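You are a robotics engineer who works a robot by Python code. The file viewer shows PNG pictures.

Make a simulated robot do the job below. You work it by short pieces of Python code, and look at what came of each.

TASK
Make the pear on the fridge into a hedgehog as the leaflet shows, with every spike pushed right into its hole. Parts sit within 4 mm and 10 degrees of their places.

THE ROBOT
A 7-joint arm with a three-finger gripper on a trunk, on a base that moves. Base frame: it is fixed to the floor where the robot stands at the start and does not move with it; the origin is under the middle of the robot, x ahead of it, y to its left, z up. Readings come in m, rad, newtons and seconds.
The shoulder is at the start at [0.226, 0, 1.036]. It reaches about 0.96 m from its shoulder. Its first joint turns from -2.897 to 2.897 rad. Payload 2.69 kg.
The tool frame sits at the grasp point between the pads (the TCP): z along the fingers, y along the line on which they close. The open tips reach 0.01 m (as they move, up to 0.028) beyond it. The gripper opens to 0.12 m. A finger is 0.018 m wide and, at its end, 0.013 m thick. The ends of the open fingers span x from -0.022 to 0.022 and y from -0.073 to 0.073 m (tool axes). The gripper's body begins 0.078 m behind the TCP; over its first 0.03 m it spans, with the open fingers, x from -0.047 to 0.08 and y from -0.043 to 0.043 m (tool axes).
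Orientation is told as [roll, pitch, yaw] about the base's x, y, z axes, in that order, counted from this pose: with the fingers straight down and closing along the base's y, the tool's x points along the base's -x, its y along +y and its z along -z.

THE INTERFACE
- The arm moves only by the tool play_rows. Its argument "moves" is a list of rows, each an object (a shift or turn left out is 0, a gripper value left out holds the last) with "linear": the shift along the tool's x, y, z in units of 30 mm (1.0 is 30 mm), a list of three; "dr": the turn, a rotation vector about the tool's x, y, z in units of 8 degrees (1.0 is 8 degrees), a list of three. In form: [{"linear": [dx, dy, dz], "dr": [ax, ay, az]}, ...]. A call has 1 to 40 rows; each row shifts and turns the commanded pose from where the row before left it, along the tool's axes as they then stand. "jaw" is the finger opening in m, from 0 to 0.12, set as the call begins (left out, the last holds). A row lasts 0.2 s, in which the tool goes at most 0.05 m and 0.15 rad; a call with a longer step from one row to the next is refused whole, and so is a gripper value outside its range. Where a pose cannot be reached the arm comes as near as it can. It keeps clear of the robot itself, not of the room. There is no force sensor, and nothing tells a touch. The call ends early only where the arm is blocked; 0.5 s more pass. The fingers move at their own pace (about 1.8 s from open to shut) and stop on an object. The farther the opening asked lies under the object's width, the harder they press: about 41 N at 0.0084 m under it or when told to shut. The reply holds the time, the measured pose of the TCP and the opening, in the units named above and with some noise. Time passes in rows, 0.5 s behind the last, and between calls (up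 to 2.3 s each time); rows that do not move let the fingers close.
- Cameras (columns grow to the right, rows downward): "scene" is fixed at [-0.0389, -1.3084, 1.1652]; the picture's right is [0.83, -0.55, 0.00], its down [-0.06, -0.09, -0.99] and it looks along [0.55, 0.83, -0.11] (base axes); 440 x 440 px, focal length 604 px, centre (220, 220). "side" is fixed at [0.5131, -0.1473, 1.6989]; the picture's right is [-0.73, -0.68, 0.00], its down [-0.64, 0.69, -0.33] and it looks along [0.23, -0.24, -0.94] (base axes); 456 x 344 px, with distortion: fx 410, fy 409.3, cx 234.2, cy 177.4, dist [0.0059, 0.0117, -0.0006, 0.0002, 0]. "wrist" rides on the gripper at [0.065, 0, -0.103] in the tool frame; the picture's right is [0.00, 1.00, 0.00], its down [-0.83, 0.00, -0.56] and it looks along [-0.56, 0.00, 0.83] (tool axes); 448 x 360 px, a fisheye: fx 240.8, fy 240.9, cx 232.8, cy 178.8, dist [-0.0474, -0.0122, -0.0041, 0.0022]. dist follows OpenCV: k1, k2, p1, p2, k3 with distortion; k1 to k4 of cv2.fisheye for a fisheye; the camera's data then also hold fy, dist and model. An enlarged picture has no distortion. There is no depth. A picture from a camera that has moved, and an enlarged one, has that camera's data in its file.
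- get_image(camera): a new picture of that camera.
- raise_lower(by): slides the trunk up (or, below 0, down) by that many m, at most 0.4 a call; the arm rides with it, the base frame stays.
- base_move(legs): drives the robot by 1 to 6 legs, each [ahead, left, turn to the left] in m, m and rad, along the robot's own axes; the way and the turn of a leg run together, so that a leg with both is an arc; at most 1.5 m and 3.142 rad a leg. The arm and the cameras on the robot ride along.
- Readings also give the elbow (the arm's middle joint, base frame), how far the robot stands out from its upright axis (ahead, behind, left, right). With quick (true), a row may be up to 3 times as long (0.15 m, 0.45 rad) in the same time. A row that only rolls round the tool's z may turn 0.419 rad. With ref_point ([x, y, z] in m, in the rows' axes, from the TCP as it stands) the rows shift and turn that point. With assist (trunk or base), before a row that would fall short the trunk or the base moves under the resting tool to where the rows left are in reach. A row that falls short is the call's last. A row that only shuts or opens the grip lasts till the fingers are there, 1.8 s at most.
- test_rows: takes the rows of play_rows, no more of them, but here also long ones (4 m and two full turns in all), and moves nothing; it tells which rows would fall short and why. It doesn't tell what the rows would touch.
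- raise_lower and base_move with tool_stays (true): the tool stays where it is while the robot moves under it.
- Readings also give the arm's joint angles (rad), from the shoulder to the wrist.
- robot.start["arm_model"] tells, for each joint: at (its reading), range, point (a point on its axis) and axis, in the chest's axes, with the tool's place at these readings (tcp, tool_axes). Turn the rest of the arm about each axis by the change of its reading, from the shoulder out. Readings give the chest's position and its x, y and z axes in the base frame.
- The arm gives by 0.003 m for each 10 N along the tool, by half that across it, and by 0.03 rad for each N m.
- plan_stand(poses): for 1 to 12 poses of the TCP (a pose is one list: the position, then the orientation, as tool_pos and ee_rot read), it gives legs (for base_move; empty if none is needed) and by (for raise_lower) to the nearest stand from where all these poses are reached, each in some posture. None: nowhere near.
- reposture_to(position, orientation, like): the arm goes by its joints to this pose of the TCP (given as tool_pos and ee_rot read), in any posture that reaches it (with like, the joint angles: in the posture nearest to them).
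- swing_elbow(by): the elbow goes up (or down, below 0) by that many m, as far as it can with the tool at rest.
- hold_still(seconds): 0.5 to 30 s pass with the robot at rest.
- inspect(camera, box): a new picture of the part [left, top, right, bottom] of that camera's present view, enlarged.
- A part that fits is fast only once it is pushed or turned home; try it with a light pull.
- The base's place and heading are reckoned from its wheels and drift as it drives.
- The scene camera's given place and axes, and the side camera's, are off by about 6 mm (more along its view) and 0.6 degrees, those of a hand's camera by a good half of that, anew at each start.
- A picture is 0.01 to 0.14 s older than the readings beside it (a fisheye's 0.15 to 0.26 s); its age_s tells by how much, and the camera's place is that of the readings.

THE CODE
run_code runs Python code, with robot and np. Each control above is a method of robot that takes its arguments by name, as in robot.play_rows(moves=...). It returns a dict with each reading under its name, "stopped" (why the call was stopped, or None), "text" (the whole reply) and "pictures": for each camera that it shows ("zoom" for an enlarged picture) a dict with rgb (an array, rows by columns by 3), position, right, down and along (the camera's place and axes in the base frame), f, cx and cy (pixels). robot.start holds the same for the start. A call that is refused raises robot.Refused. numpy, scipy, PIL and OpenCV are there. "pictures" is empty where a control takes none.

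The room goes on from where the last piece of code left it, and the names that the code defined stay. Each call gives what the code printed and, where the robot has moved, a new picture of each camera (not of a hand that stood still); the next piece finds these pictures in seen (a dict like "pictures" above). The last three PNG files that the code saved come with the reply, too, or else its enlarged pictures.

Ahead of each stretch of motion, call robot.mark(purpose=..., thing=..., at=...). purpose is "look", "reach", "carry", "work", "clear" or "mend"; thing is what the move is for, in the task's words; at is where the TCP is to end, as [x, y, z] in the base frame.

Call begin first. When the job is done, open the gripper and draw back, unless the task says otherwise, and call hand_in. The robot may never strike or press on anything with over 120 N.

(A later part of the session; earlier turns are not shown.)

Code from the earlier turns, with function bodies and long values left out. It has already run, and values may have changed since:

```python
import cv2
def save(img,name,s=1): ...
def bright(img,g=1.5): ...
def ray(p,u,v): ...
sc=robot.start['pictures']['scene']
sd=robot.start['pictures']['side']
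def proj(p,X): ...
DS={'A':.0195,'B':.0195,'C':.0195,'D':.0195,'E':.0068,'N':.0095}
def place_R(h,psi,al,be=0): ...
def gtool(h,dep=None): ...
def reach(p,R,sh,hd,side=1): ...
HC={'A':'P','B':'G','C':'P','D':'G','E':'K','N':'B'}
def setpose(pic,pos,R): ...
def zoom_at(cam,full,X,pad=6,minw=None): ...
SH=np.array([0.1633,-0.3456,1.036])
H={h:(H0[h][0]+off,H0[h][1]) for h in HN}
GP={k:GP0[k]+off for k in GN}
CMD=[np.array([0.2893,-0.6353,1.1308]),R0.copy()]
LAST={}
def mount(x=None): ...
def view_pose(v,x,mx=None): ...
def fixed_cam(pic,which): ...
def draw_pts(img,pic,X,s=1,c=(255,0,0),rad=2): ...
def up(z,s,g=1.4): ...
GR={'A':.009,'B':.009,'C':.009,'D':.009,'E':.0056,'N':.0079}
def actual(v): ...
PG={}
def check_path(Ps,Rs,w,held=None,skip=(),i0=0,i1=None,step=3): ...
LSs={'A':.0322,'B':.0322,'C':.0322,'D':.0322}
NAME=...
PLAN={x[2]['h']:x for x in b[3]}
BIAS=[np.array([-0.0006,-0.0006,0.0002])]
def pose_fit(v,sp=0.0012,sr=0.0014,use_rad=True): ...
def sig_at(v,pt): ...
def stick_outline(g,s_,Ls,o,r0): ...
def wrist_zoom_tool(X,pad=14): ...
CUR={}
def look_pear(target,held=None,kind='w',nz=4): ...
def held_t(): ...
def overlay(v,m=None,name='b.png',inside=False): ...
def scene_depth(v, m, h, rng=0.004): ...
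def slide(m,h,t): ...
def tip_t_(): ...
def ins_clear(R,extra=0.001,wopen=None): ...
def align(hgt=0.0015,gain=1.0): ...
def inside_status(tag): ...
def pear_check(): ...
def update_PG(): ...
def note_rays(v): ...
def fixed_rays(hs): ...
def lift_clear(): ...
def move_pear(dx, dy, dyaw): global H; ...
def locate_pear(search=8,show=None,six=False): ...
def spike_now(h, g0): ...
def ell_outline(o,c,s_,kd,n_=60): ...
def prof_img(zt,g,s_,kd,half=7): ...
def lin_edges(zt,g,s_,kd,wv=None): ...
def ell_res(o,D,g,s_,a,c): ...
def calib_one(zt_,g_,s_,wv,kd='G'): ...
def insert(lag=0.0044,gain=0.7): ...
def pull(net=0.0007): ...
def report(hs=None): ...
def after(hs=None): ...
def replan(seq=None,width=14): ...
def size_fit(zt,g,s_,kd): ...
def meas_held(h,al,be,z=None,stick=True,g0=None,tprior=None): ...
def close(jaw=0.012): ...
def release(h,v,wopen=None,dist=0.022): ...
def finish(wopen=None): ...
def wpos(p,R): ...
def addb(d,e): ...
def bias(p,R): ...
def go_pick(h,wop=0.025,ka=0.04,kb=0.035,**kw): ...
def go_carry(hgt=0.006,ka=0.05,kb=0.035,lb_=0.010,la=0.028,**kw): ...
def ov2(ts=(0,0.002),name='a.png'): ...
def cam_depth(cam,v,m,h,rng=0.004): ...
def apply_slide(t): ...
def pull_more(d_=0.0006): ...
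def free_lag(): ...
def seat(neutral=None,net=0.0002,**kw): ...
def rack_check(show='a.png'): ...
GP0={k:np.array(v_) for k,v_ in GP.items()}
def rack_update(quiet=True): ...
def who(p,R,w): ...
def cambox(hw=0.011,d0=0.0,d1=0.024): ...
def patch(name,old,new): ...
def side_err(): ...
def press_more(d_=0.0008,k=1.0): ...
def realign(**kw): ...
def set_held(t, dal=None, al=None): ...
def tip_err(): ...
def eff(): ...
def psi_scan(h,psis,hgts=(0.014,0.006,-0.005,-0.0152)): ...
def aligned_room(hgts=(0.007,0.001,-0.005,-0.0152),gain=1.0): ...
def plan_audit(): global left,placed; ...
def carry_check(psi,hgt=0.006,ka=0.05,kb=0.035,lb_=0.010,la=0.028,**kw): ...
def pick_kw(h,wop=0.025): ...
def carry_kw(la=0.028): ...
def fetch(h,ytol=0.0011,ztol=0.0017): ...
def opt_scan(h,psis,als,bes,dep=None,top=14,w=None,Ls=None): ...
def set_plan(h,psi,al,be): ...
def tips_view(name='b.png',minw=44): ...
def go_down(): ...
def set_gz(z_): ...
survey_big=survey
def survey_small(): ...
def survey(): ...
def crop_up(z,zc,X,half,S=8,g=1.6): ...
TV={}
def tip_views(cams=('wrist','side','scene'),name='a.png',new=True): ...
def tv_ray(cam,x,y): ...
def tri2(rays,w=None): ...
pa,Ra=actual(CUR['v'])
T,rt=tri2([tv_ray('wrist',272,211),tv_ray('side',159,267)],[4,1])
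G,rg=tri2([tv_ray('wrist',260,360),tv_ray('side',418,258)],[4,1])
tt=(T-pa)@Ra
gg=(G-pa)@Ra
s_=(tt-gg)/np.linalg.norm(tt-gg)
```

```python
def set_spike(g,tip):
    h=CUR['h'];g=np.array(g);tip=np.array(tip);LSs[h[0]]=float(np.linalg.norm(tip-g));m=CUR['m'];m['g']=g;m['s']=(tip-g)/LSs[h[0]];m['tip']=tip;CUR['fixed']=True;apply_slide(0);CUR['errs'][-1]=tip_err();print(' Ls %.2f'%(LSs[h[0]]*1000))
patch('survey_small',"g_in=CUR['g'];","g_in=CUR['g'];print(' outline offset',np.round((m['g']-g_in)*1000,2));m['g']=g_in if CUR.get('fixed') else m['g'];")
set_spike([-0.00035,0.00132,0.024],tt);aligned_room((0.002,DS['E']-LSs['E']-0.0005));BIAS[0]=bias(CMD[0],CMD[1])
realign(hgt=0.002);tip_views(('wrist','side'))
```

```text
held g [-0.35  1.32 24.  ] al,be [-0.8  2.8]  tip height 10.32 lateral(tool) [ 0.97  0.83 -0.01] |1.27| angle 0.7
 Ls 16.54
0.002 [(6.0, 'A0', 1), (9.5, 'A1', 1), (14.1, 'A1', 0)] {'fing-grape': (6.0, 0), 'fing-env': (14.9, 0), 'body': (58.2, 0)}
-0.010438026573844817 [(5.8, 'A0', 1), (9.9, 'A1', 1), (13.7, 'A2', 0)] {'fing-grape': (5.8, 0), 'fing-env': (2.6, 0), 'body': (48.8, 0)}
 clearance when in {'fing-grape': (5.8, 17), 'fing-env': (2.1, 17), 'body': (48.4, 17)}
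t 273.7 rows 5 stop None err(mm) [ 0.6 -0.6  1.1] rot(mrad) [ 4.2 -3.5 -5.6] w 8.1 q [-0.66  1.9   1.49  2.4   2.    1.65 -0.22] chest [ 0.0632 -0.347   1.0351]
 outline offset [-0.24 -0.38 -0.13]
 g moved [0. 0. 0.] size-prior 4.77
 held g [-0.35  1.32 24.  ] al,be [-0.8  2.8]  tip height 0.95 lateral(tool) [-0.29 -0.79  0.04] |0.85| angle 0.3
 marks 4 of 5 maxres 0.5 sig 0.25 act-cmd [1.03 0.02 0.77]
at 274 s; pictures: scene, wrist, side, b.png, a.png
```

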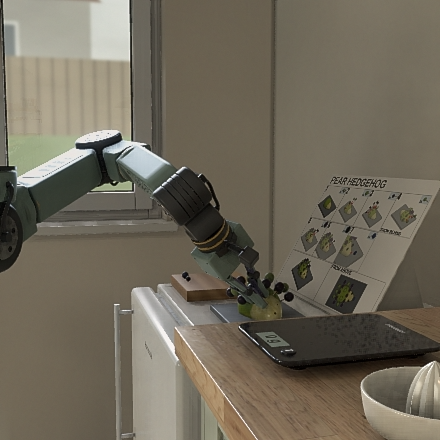

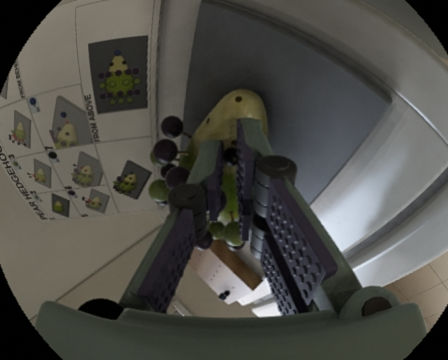

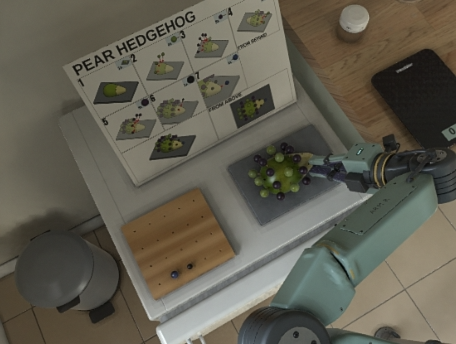

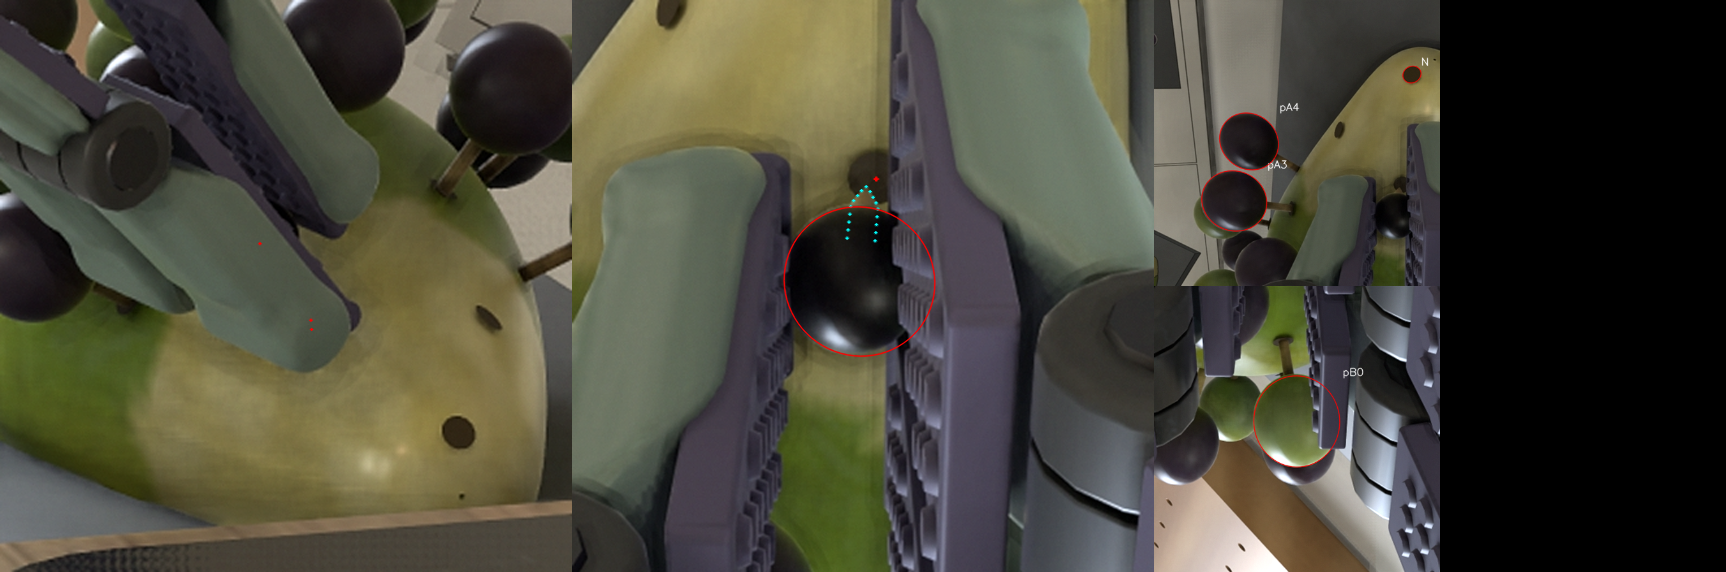

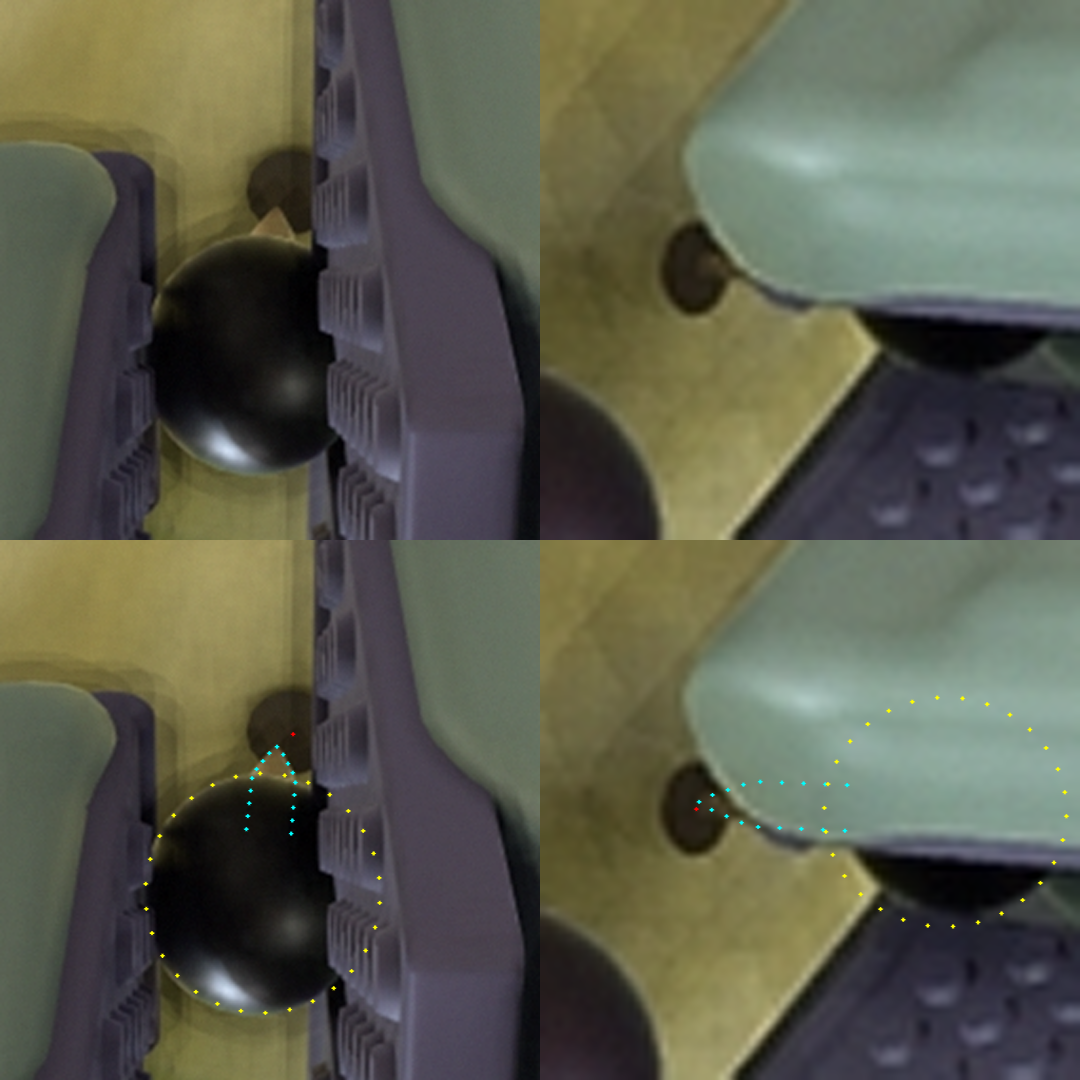

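```python
insert(lag=0.0048,gain=0.7);print(locate_pear(search=10));tip_views(('wrist','side'))
```

```text
clearance when in {'fing-grape': (5.8, 17), 'fing-env': (2.1, 17), 'body': (48.1, 17)} free lag -0.07
t 275.4 rows 8 stop None err(mm) [-2.3 -1.3  2.6] rot(mrad) [ 4.9 -9.  -9.1] w 8.1 q [-0.67  1.89  1.53  2.39  2.04  1.63 -0.21] chest [ 0.0626 -0.347   1.0353]
 pressed: grape height 4.77 (ray 5.78) lateral 0.54 | hand 4.68 cmd 1.08 lag 3.60 | slip [-0.2 -0.2 -0.1] marks 4 maxres 1.0 sig 0.29
 pear shift [ 0.02 -0.04 -0.49] +- [0.1  0.09 1.21] n 18 side 15 maxres 1.0
(array([ 0.    , -0.    , -0.0005]), array([0.0001, 0.0001, 0.0012]))
at 275 s; pictures: scene, wrist, side, c.png, a.png
```

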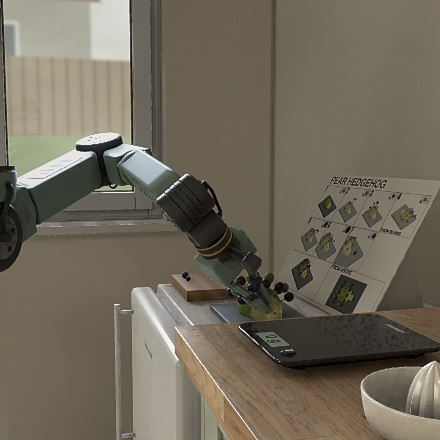

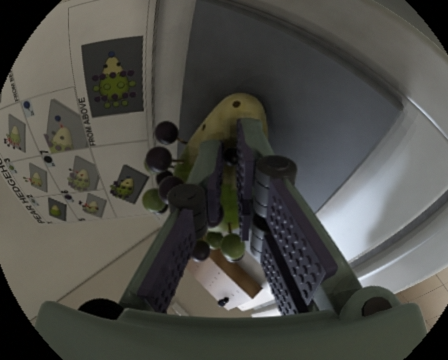

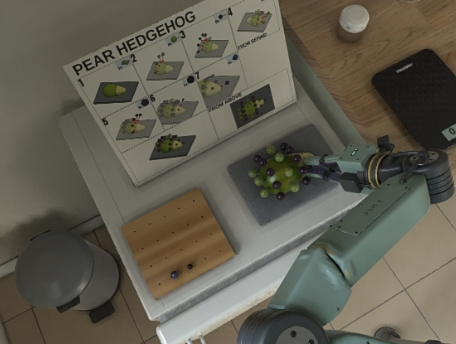

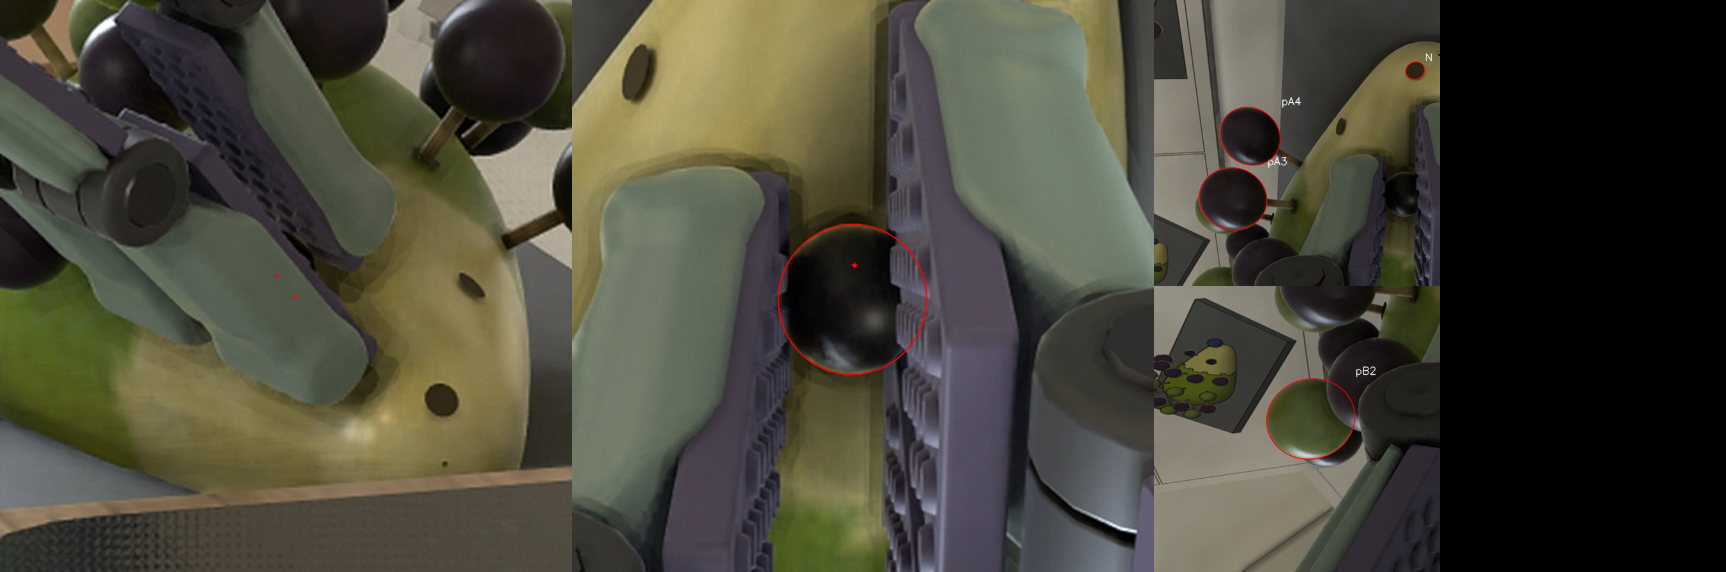

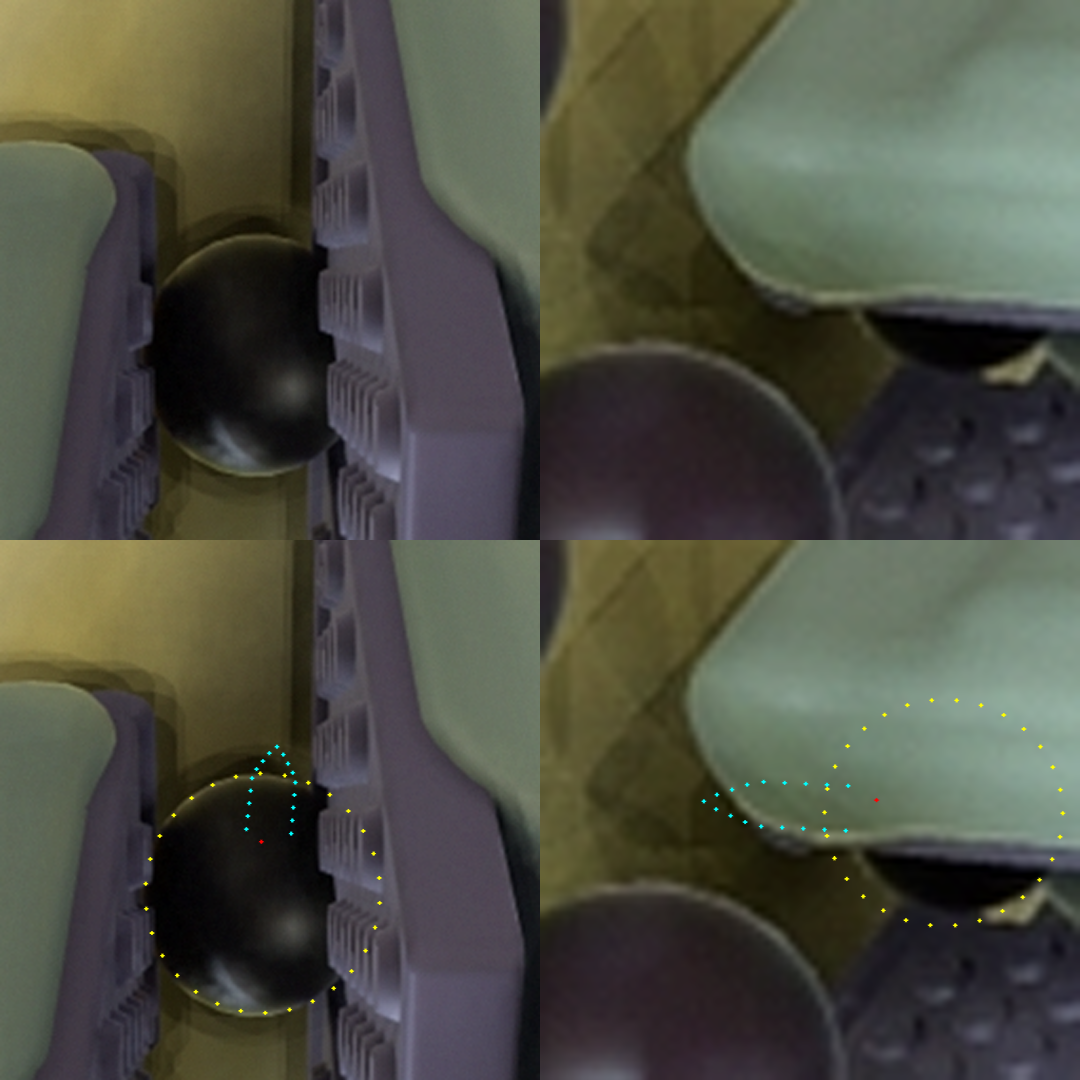

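```python
g0=CUR['gh'];print(CUR['neutral']);pull(0.0002);print('moved',(CUR['gh']-g0)*1000)
```

```text
0.0004245976147760331
t 276.3 rows 4 stop None err(mm) [-0.2 -0.8  0.1] rot(mrad) [ 3.8 -8.  -5. ] w 8.1 q [-0.67  1.89  1.53  2.39  2.04  1.63 -0.22] chest [ 0.0633 -0.347   1.0351]
 pulled: grape height 4.66 (ray 5.57) lateral 0.48 | hand 4.56 cmd 4.45 lag 0.11 | slip [-0.2 -0.2 -0.1] marks 4 maxres 0.8 sig 0.30
 spike moved by -0.21
moved -0.11084096112228166
at 276 s; pictures: scene, wrist, side, c.png
```

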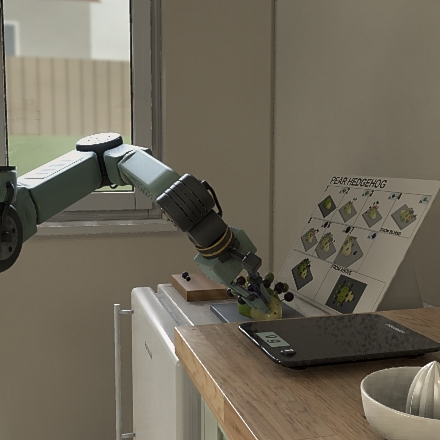

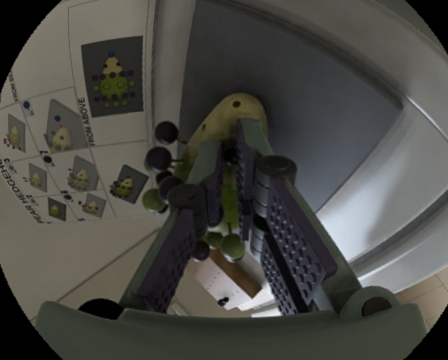

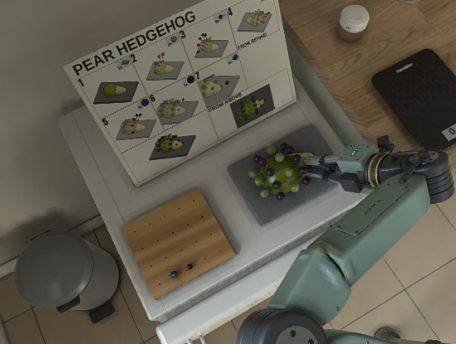

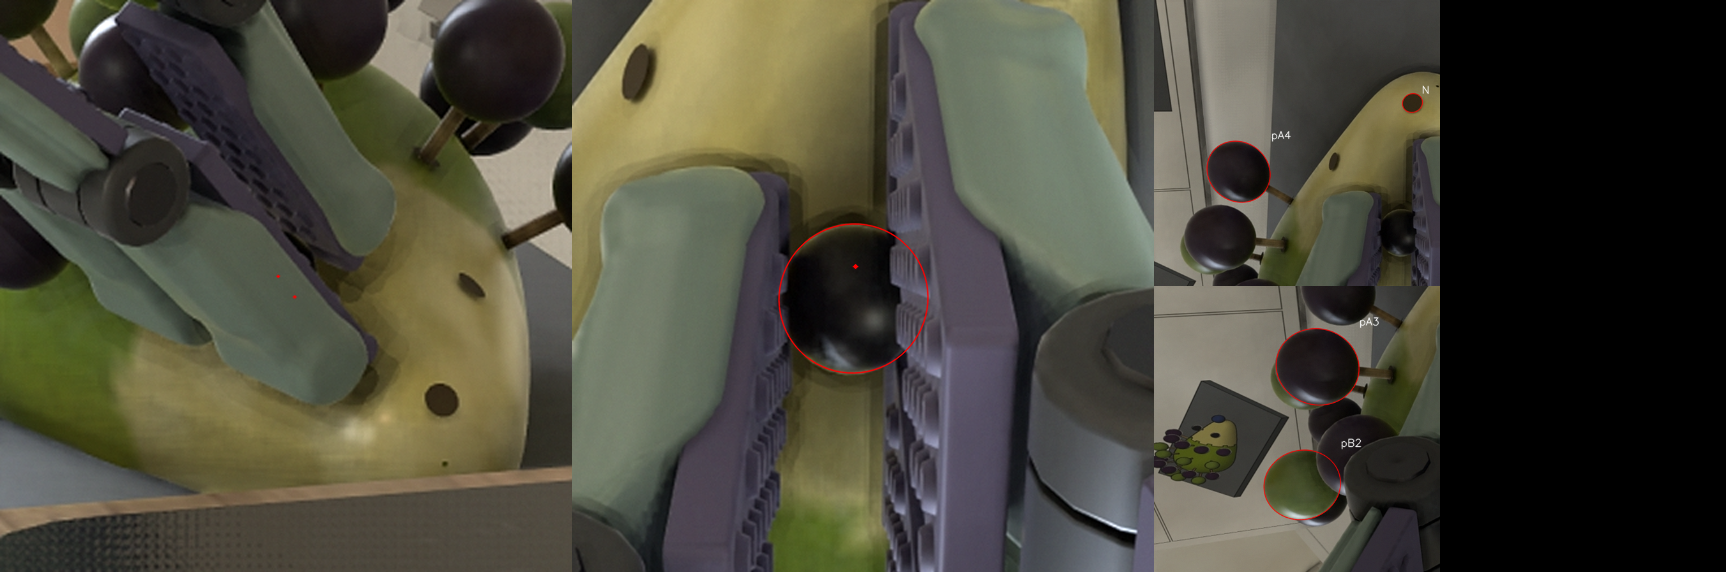

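```python
CUR['fixed']=False;finish(0.014);rack_update(False);fixed_rays(['E0']);update_PG();report(['E0'])
print(np.round(PLAN['E1'][1]['R'],2),np.round(PLAN['N'][1]['R'],2))
for o in opt_scan('E1',range(0,360,10),(-5,0,5),(-5,0,5),dep=0.003,top=14,w=0.0081): print(o)
z=zoom_at('scene',fixed_cam(sc,'scene'),np.array([H[k][0] for k in ('E0','E1','N')]),minw=44);save(draw_pts(up(z,2,1.5),fixed_cam(z,'scene'),np.array([H['E0'][0],PG['E0']]),2),'a.png')
```

```text
release open 14.0 f 0.00 {'fing-grape': (5.5, 5), 'fing-env': (1.3, 0), 'body': (46.8, 0)} own 0.3
t 278.0 rows 5 stop None err(mm) [-1.3 -0.3  1.1] rot(mrad) [ 2.   4.8 -8.7] w 14.4 q [-0.67  1.91  1.46  2.42  1.96  1.66 -0.22] chest [ 0.0632 -0.3469  1.0351]
 rack: {'g02': [-0.1, -0.1], 'g03': [-0.1, -0.0]} unseen []
  E0 height 5.94 sag -0.14 side -0.24 rays 2
[[ 0.85  0.53  0.  ]
 [ 0.53 -0.85  0.  ]
 [ 0.    0.   -1.  ]] [[ 0.14  0.99 -0.02]
 [ 0.97 -0.14 -0.17]
 [-0.17  0.   -0.98]]
(10.2, 330, 0, 5, 2.9, 24.9, np.float64(0.07))
(10.2, 330, -5, 0, 2.3, 33.4, np.float64(0.06))
(9.7, 330, -5, 5, 2.8, 36.9, np.float64(0.09))
(9.0, 340, 0, 5, 2.8, 20.6, np.float64(0.05))
(8.2, 340, -5, 5, 2.8, 33.4, np.float64(0.08))
(8.1, 320, 0, 5, 3.0, 24.3, np.float64(0.06))
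(8.0, 80, -5, -5, 2.9, 42.6, np.float64(0.07))
(7.9, 320, -5, 5, 2.6, 36.8, np.float64(0.08))
(7.9, 80, -5, 0, 2.8, 32.5, np.float64(0.05))
(7.8, 340, -5, 0, 2.3, 32.7, np.float64(0.07))
(7.6, 90, 0, -5, 2.6, 43.3, np.float64(0.07))
(7.5, 90, -5, -5, 2.7, 54.6, np.float64(0.06))
(7.4, 90, -5, 0, 2.5, 40.0, np.float64(0.05))
(7.4, 80, 0, -5, 2.5, 35.4, np.float64(0.06))
at 278 s; pictures: scene, wrist, side, a.png
```

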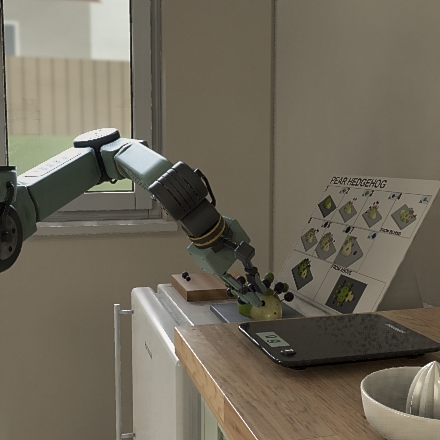

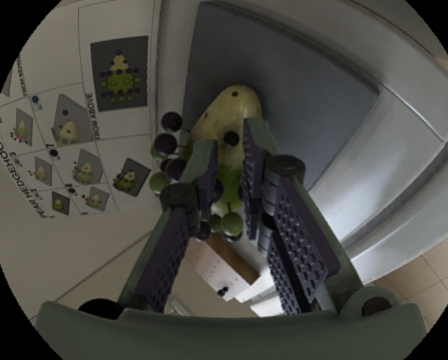

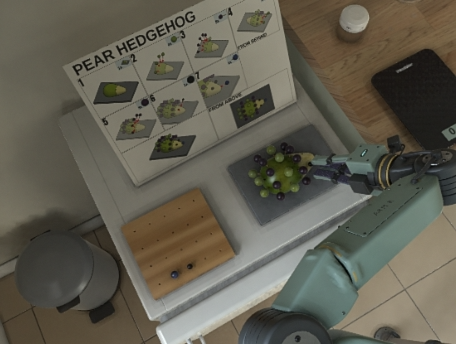

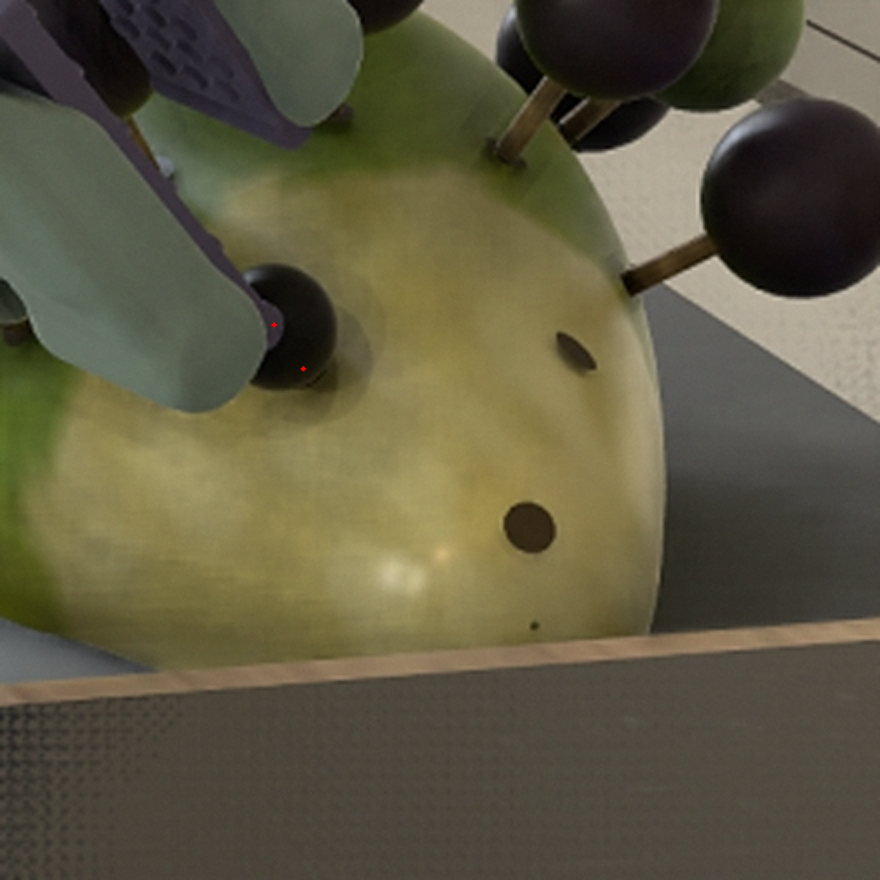

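```python
DS['E']=0.0059;LSs['E']=0.0177;DS['N']=0.0083;LSs['N']=0.0202
print('lean in tool',(GP['g02']-GP0['g02'])@PLAN['E1'][1]['R']*1000,(GP['g03']-GP0['g03'])@PLAN['N'][1]['R']*1000)
h='E1';n=H[h][1];g=np.array([0,0.0013,0.0235])
for psi in (80,90,100,110):
    row=[]
    for al,be in ((0,-3),(0,0),(0,3),(3,0),(-3,0)):
        R=place_R(h,*np.radians([psi,al,be]));Ps=np.array([H[h][0]+n*t-R@g for t in (0.038,0.018,0.0055)]);ck=check_path(Ps,np.tile(R,(3,1,1)),0.0081,step=1)
        row.append((al,be,[v_[0] for v_ in ck.values()],round(float(reach(Ps,np.tile(R,(3,1,1)),SH,0.0)[0].min()),3)))
    print(psi,row)
```

```text
lean in tool [ 0.2215 -0.3919  0.    ] [-0.5263  0.0013  0.0928]
80 [(0, -3, [7.4, 1.0, 30.5], 0.048), (0, 0, [7.6, 1.5, 24.1], 0.009), (0, 3, [7.6, 1.2, 16.6], -0.049), (3, 0, [6.9, 1.0, 14.9], -0.026), (-3, 0, [7.5, 1.2, 28.8], 0.04)]
90 [(0, -3, [7.6, 1.0, 35.7], 0.052), (0, 0, [7.6, 1.5, 25.1], 0.01), (0, 3, [7.6, 1.2, 15.1], -0.054), (3, 0, [7.2, 1.0, 16.8], -0.014), (-3, 0, [7.5, 1.2, 34.2], 0.032)]
100 [(0, -3, [5.9, 1.2, 37.1], 0.055), (0, 0, [5.9, 1.5, 25.3], 0.01), (0, 3, [5.9, 1.5, 13.8], -0.057), (3, 0, [5.4, 1.0, 19.0], -0.002), (-3, 0, [5.8, 1.1, 32.5], 0.021)]
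110 [(0, -3, [3.6, 1.4, 38.1], 0.056), (0, 0, [3.6, 1.4, 25.4], 0.01), (0, 3, [3.5, 1.4, 12.9], -0.059), (3, 0, [3.1, 0.5, 21.3], 0.01), (-3, 0, [3.5, 1.2, 30.5], 0.01)]
at 278 s; pictures: none, as the robot has not moved
```

```python
patch('gtool',"return np.array([0,(r-np.sqrt(r*r-.004**2))/2,ZT-dep])","return np.array([0,{'E':0.0012,'N':0.0007}.get(h[0],(r-np.sqrt(r*r-.004**2))/2),ZT-dep])")
set_plan('E1',90,0,-4);CUR['dep']=0.001
e=go_pick('E1',wop=0.0172,**pick_kw('E1',0.0172));after();print(e);tips_view()
```

```text
pick reach (array([0.4093]), array([[-1.2571,  1.7549,  1.4649,  1.6942,  1.3374,  1.5922, -1.0133]])) {'fing-grape': (7.8, 0), 'fing-env': (1.2, 0), 'body': (105.3, 0)}
 reach arc (9, {'ka': 0.055, 'kb': 0.04})
E1 g02 reach {'fing-grape': (7.8, 0), 'fing-env': (3.5, 257), 'body': (62.5, 0)} bias [ 0.5 -1.7 -0.2]
t 282.6 rows 22 stop None err(mm) [0.8 0.3 1.1] rot(mrad) [ 3.4 -0.2 -6.1] w 17.3 q [-1.24  1.66  1.38  1.69  1.42  1.69 -1.02] chest [ 0.062  -0.3464  1.0375]
 grape in tool [-0.39  1.88 27.36] +-1.21 n 1 maxres 0.0 act-cmd [ 0.43 -0.94  0.65]
 pear shift [ 0.01 -0.06 -0.57] +- [0.09 0.09 1.14] n 28 side 17 maxres 1.3
  E0 height 5.82 sag 0.00 side -0.09 rays 4
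[-0.0004  0.0007  0.0009]
at 283 s; pictures: scene, wrist, side, a.png, b.png
```

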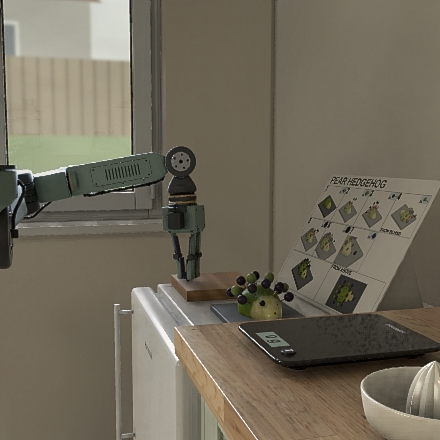

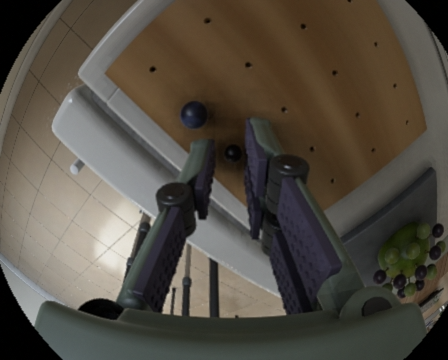

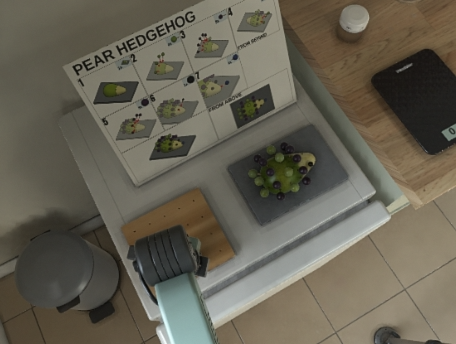

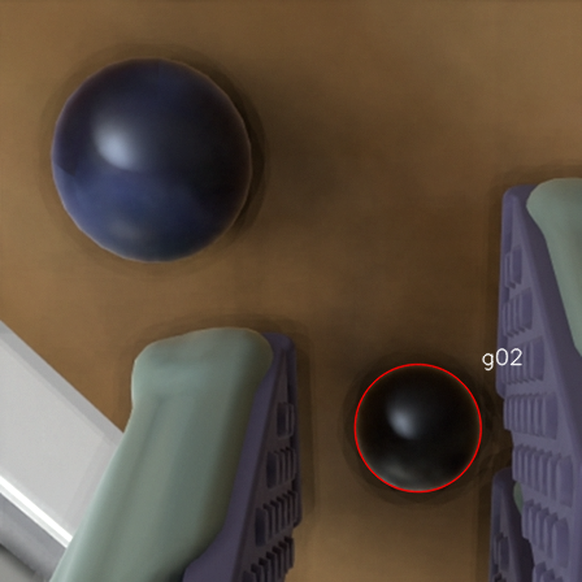

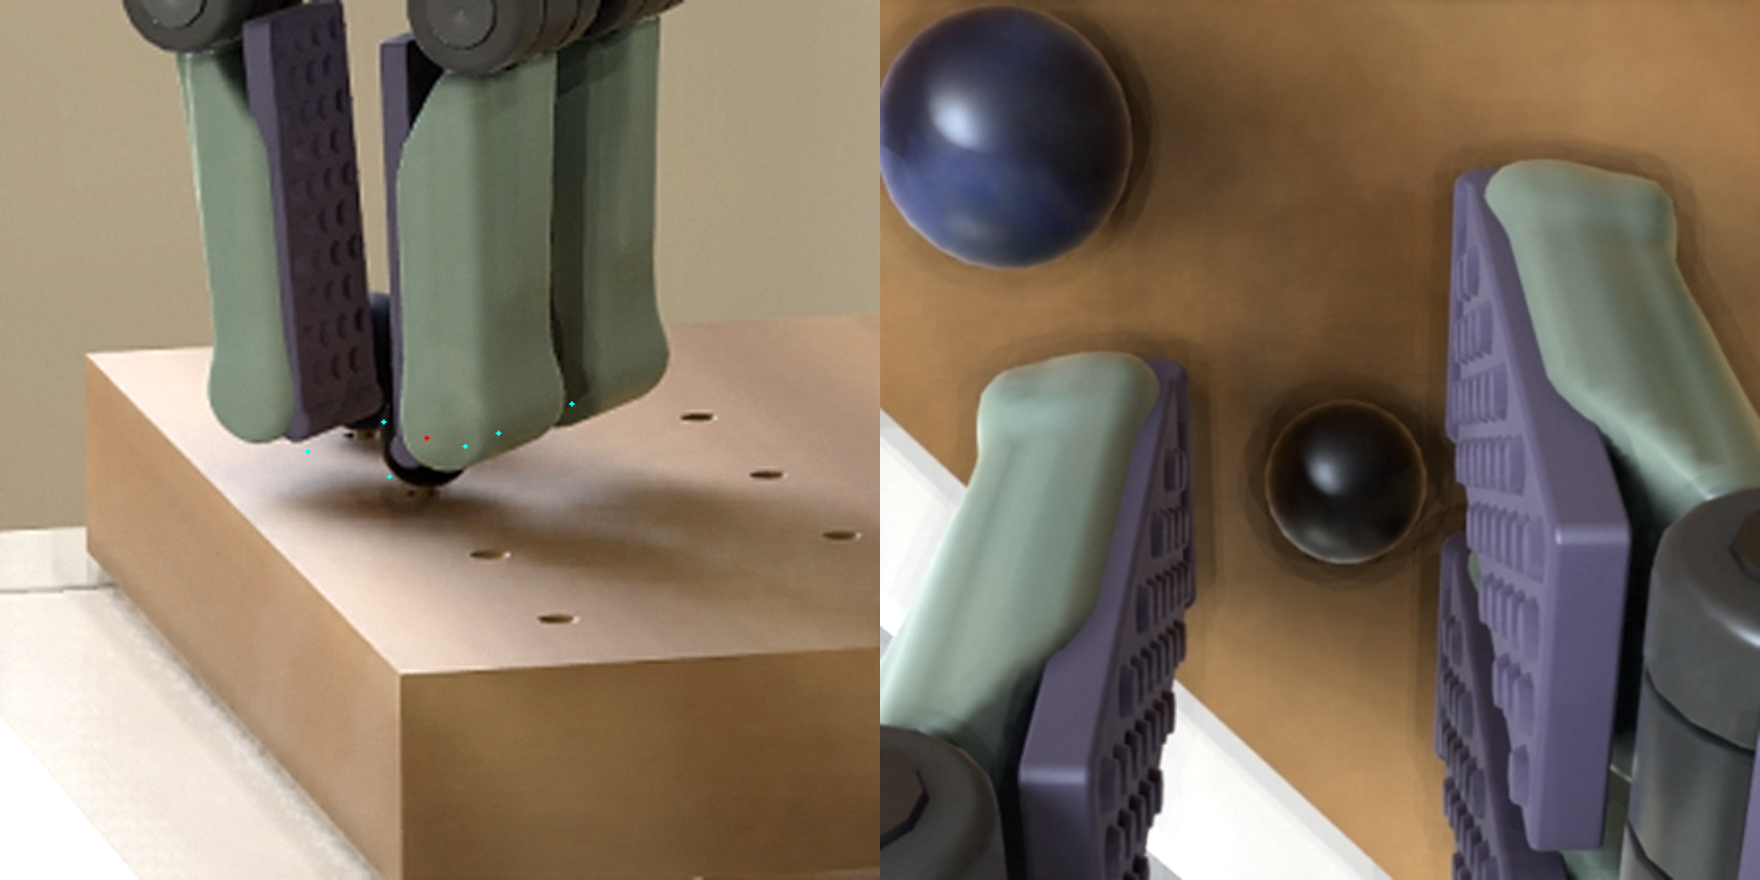

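```python
CUR['gt']=gtool('E1',0.0036);CUR['e']=np.array([-0.0005,0.0006,0.004])
robot.mark(purpose="reach",thing=NAME['E'],at=[float(a) for a in CMD[0]+CUR['Ra']@CUR['e']])
print(go_down());tips_view()
```

```text
t 283.7 rows 5 stop None err(mm) [-0.8  0.1  3.4] rot(mrad) [ 3.4 -0.2 -6.1] w 17.3 q [-1.24  1.66  1.38  1.7   1.43  1.69 -1.03] chest [ 0.0621 -0.3464  1.0375]
 grape in tool [ 0.43  1.12 24.29] +-1.21 n 1 maxres 0.0 act-cmd [ 0.22 -1.13  1.56]
[ 0.0004 -0.0001  0.0004]
at 284 s; pictures: scene, wrist, side, b.png
```

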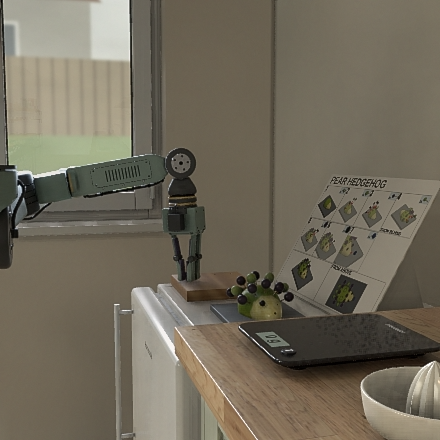

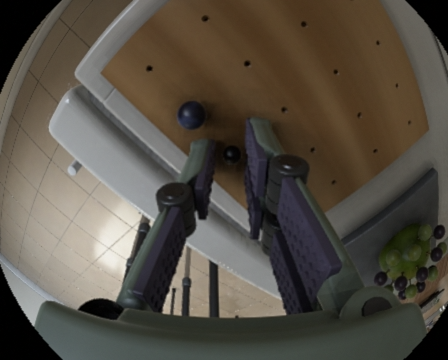

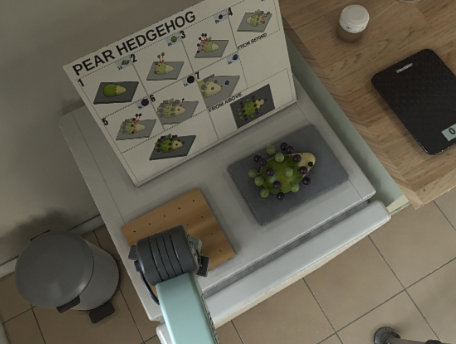

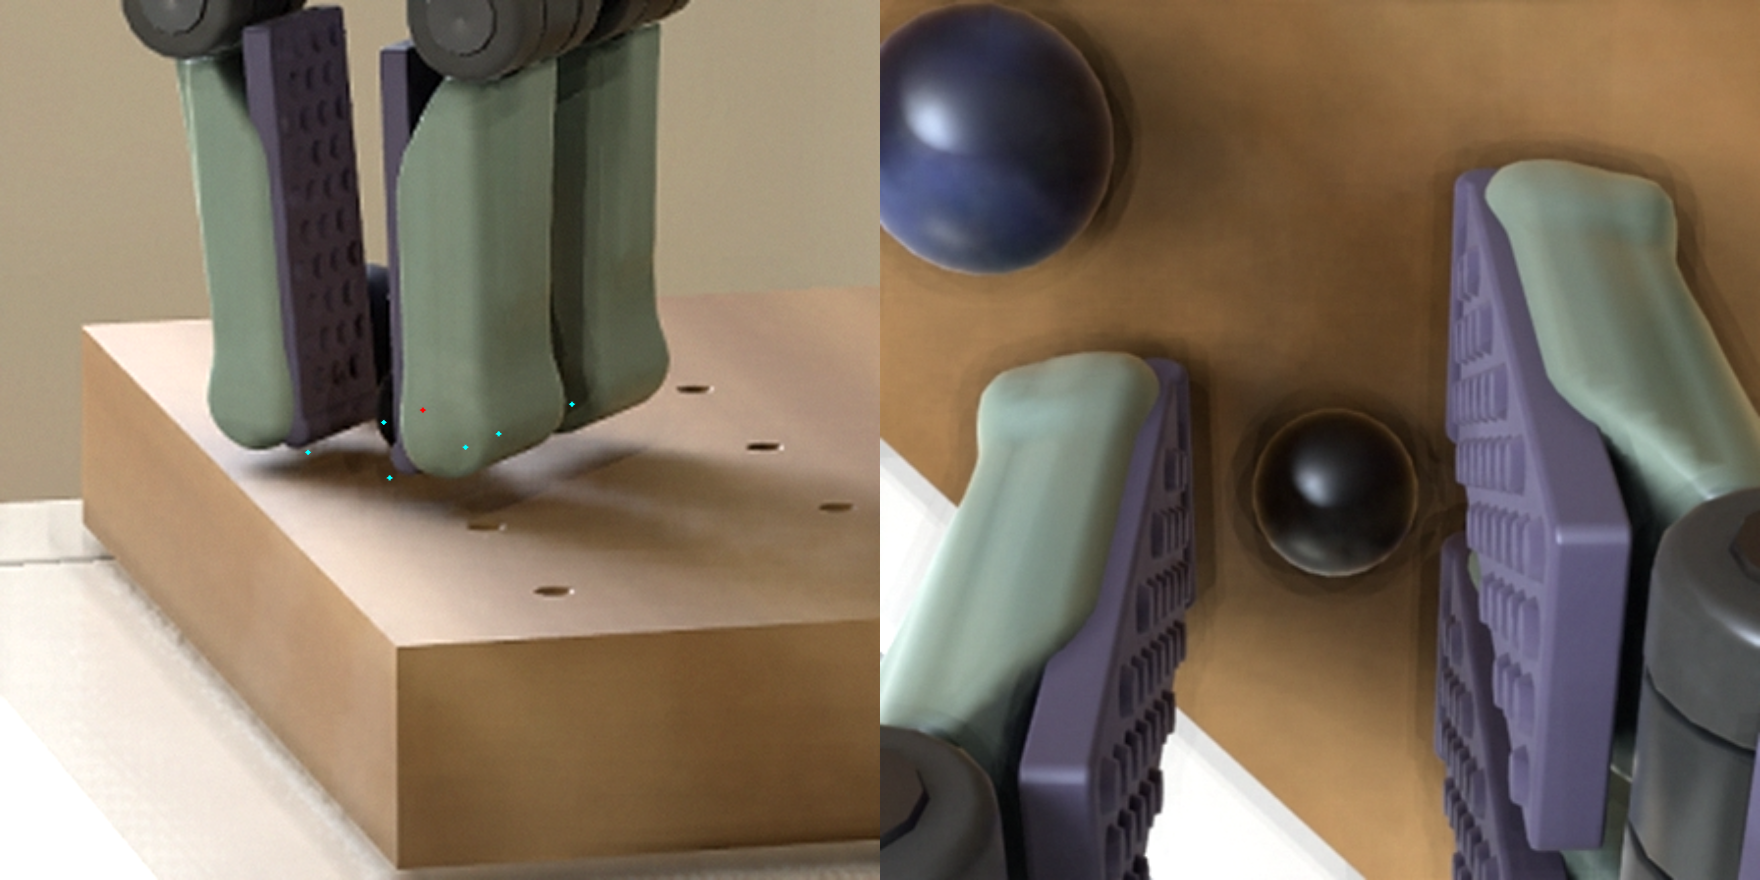

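```python
set_gz(0.0243);close(0.0045);assert 0.007<LAST['d']['gripper_width']<0.0105
CUR['g']=np.array([CUR['g'][0],0.0013,CUR['g'][2]]);kw=carry_kw(0.022);print(carry_check(90,hgt=0.006,**kw))
e=go_carry(hgt=0.006,**kw);tip_views()
```

```text
g [ 0.42  1.12 24.3 ]
t 284.9 rows 1 stop None err(mm) [-0.5  0.3  3.4] rot(mrad) [ 4.5 -1.9 -6.1] w 8.4 q [-1.25  1.66  1.38  1.7   1.43  1.69 -1.03] chest [ 0.0621 -0.3464  1.0375]
 closed: g by plane [ 0.3   0.98 24.29] size-plane -0.91
 carry arc (10, {'ka': 0.08, 'kb': 0.08, 'lb_': 0.015, 'la': 0.022})
({'fing-grape': (8.5, 9), 'fing-env': (6.7, 9), 'body': (39.3, 228), 'spike-grape': (12.8, 165), 'spike-env(mid)': (36.0, 210)}, 17, 'every row is in reach')
E1 carry {'fing-grape': (8.5, 9), 'fing-env': (6.7, 9), 'body': (34.7, 228), 'spike-grape': (12.7, 165), 'spike-env(mid)': (36.0, 210)} expect [-0.  -2.7] bias [-0.8 -0.6  1. ]
t 288.4 rows 17 stop None err(mm) [-0.3  0.8  2.8] rot(mrad) [-0.4 -1.5 -5.6] w 8.4 q [ 0.03  2.04  2.22  1.04  0.85  1.99 -1.51] chest [ 0.0623 -0.347   1.0364]
 outline offset [-0.31 -0.33 -0.16]
 g moved [-0.31 -0.33 -0.16] size-prior 3.09
 held g [-0.    0.97 24.13] al,be [-0.  -2.7]  tip height 5.80 lateral(tool) [ 2.14 -2.56 -0.11] |3.33| angle 0.2
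 marks 11 of 13 maxres 2.6 sig 0.25 act-cmd [-0.34  2.37  2.22]
at 288 s; pictures: scene, wrist, side, b.png, a.png
```

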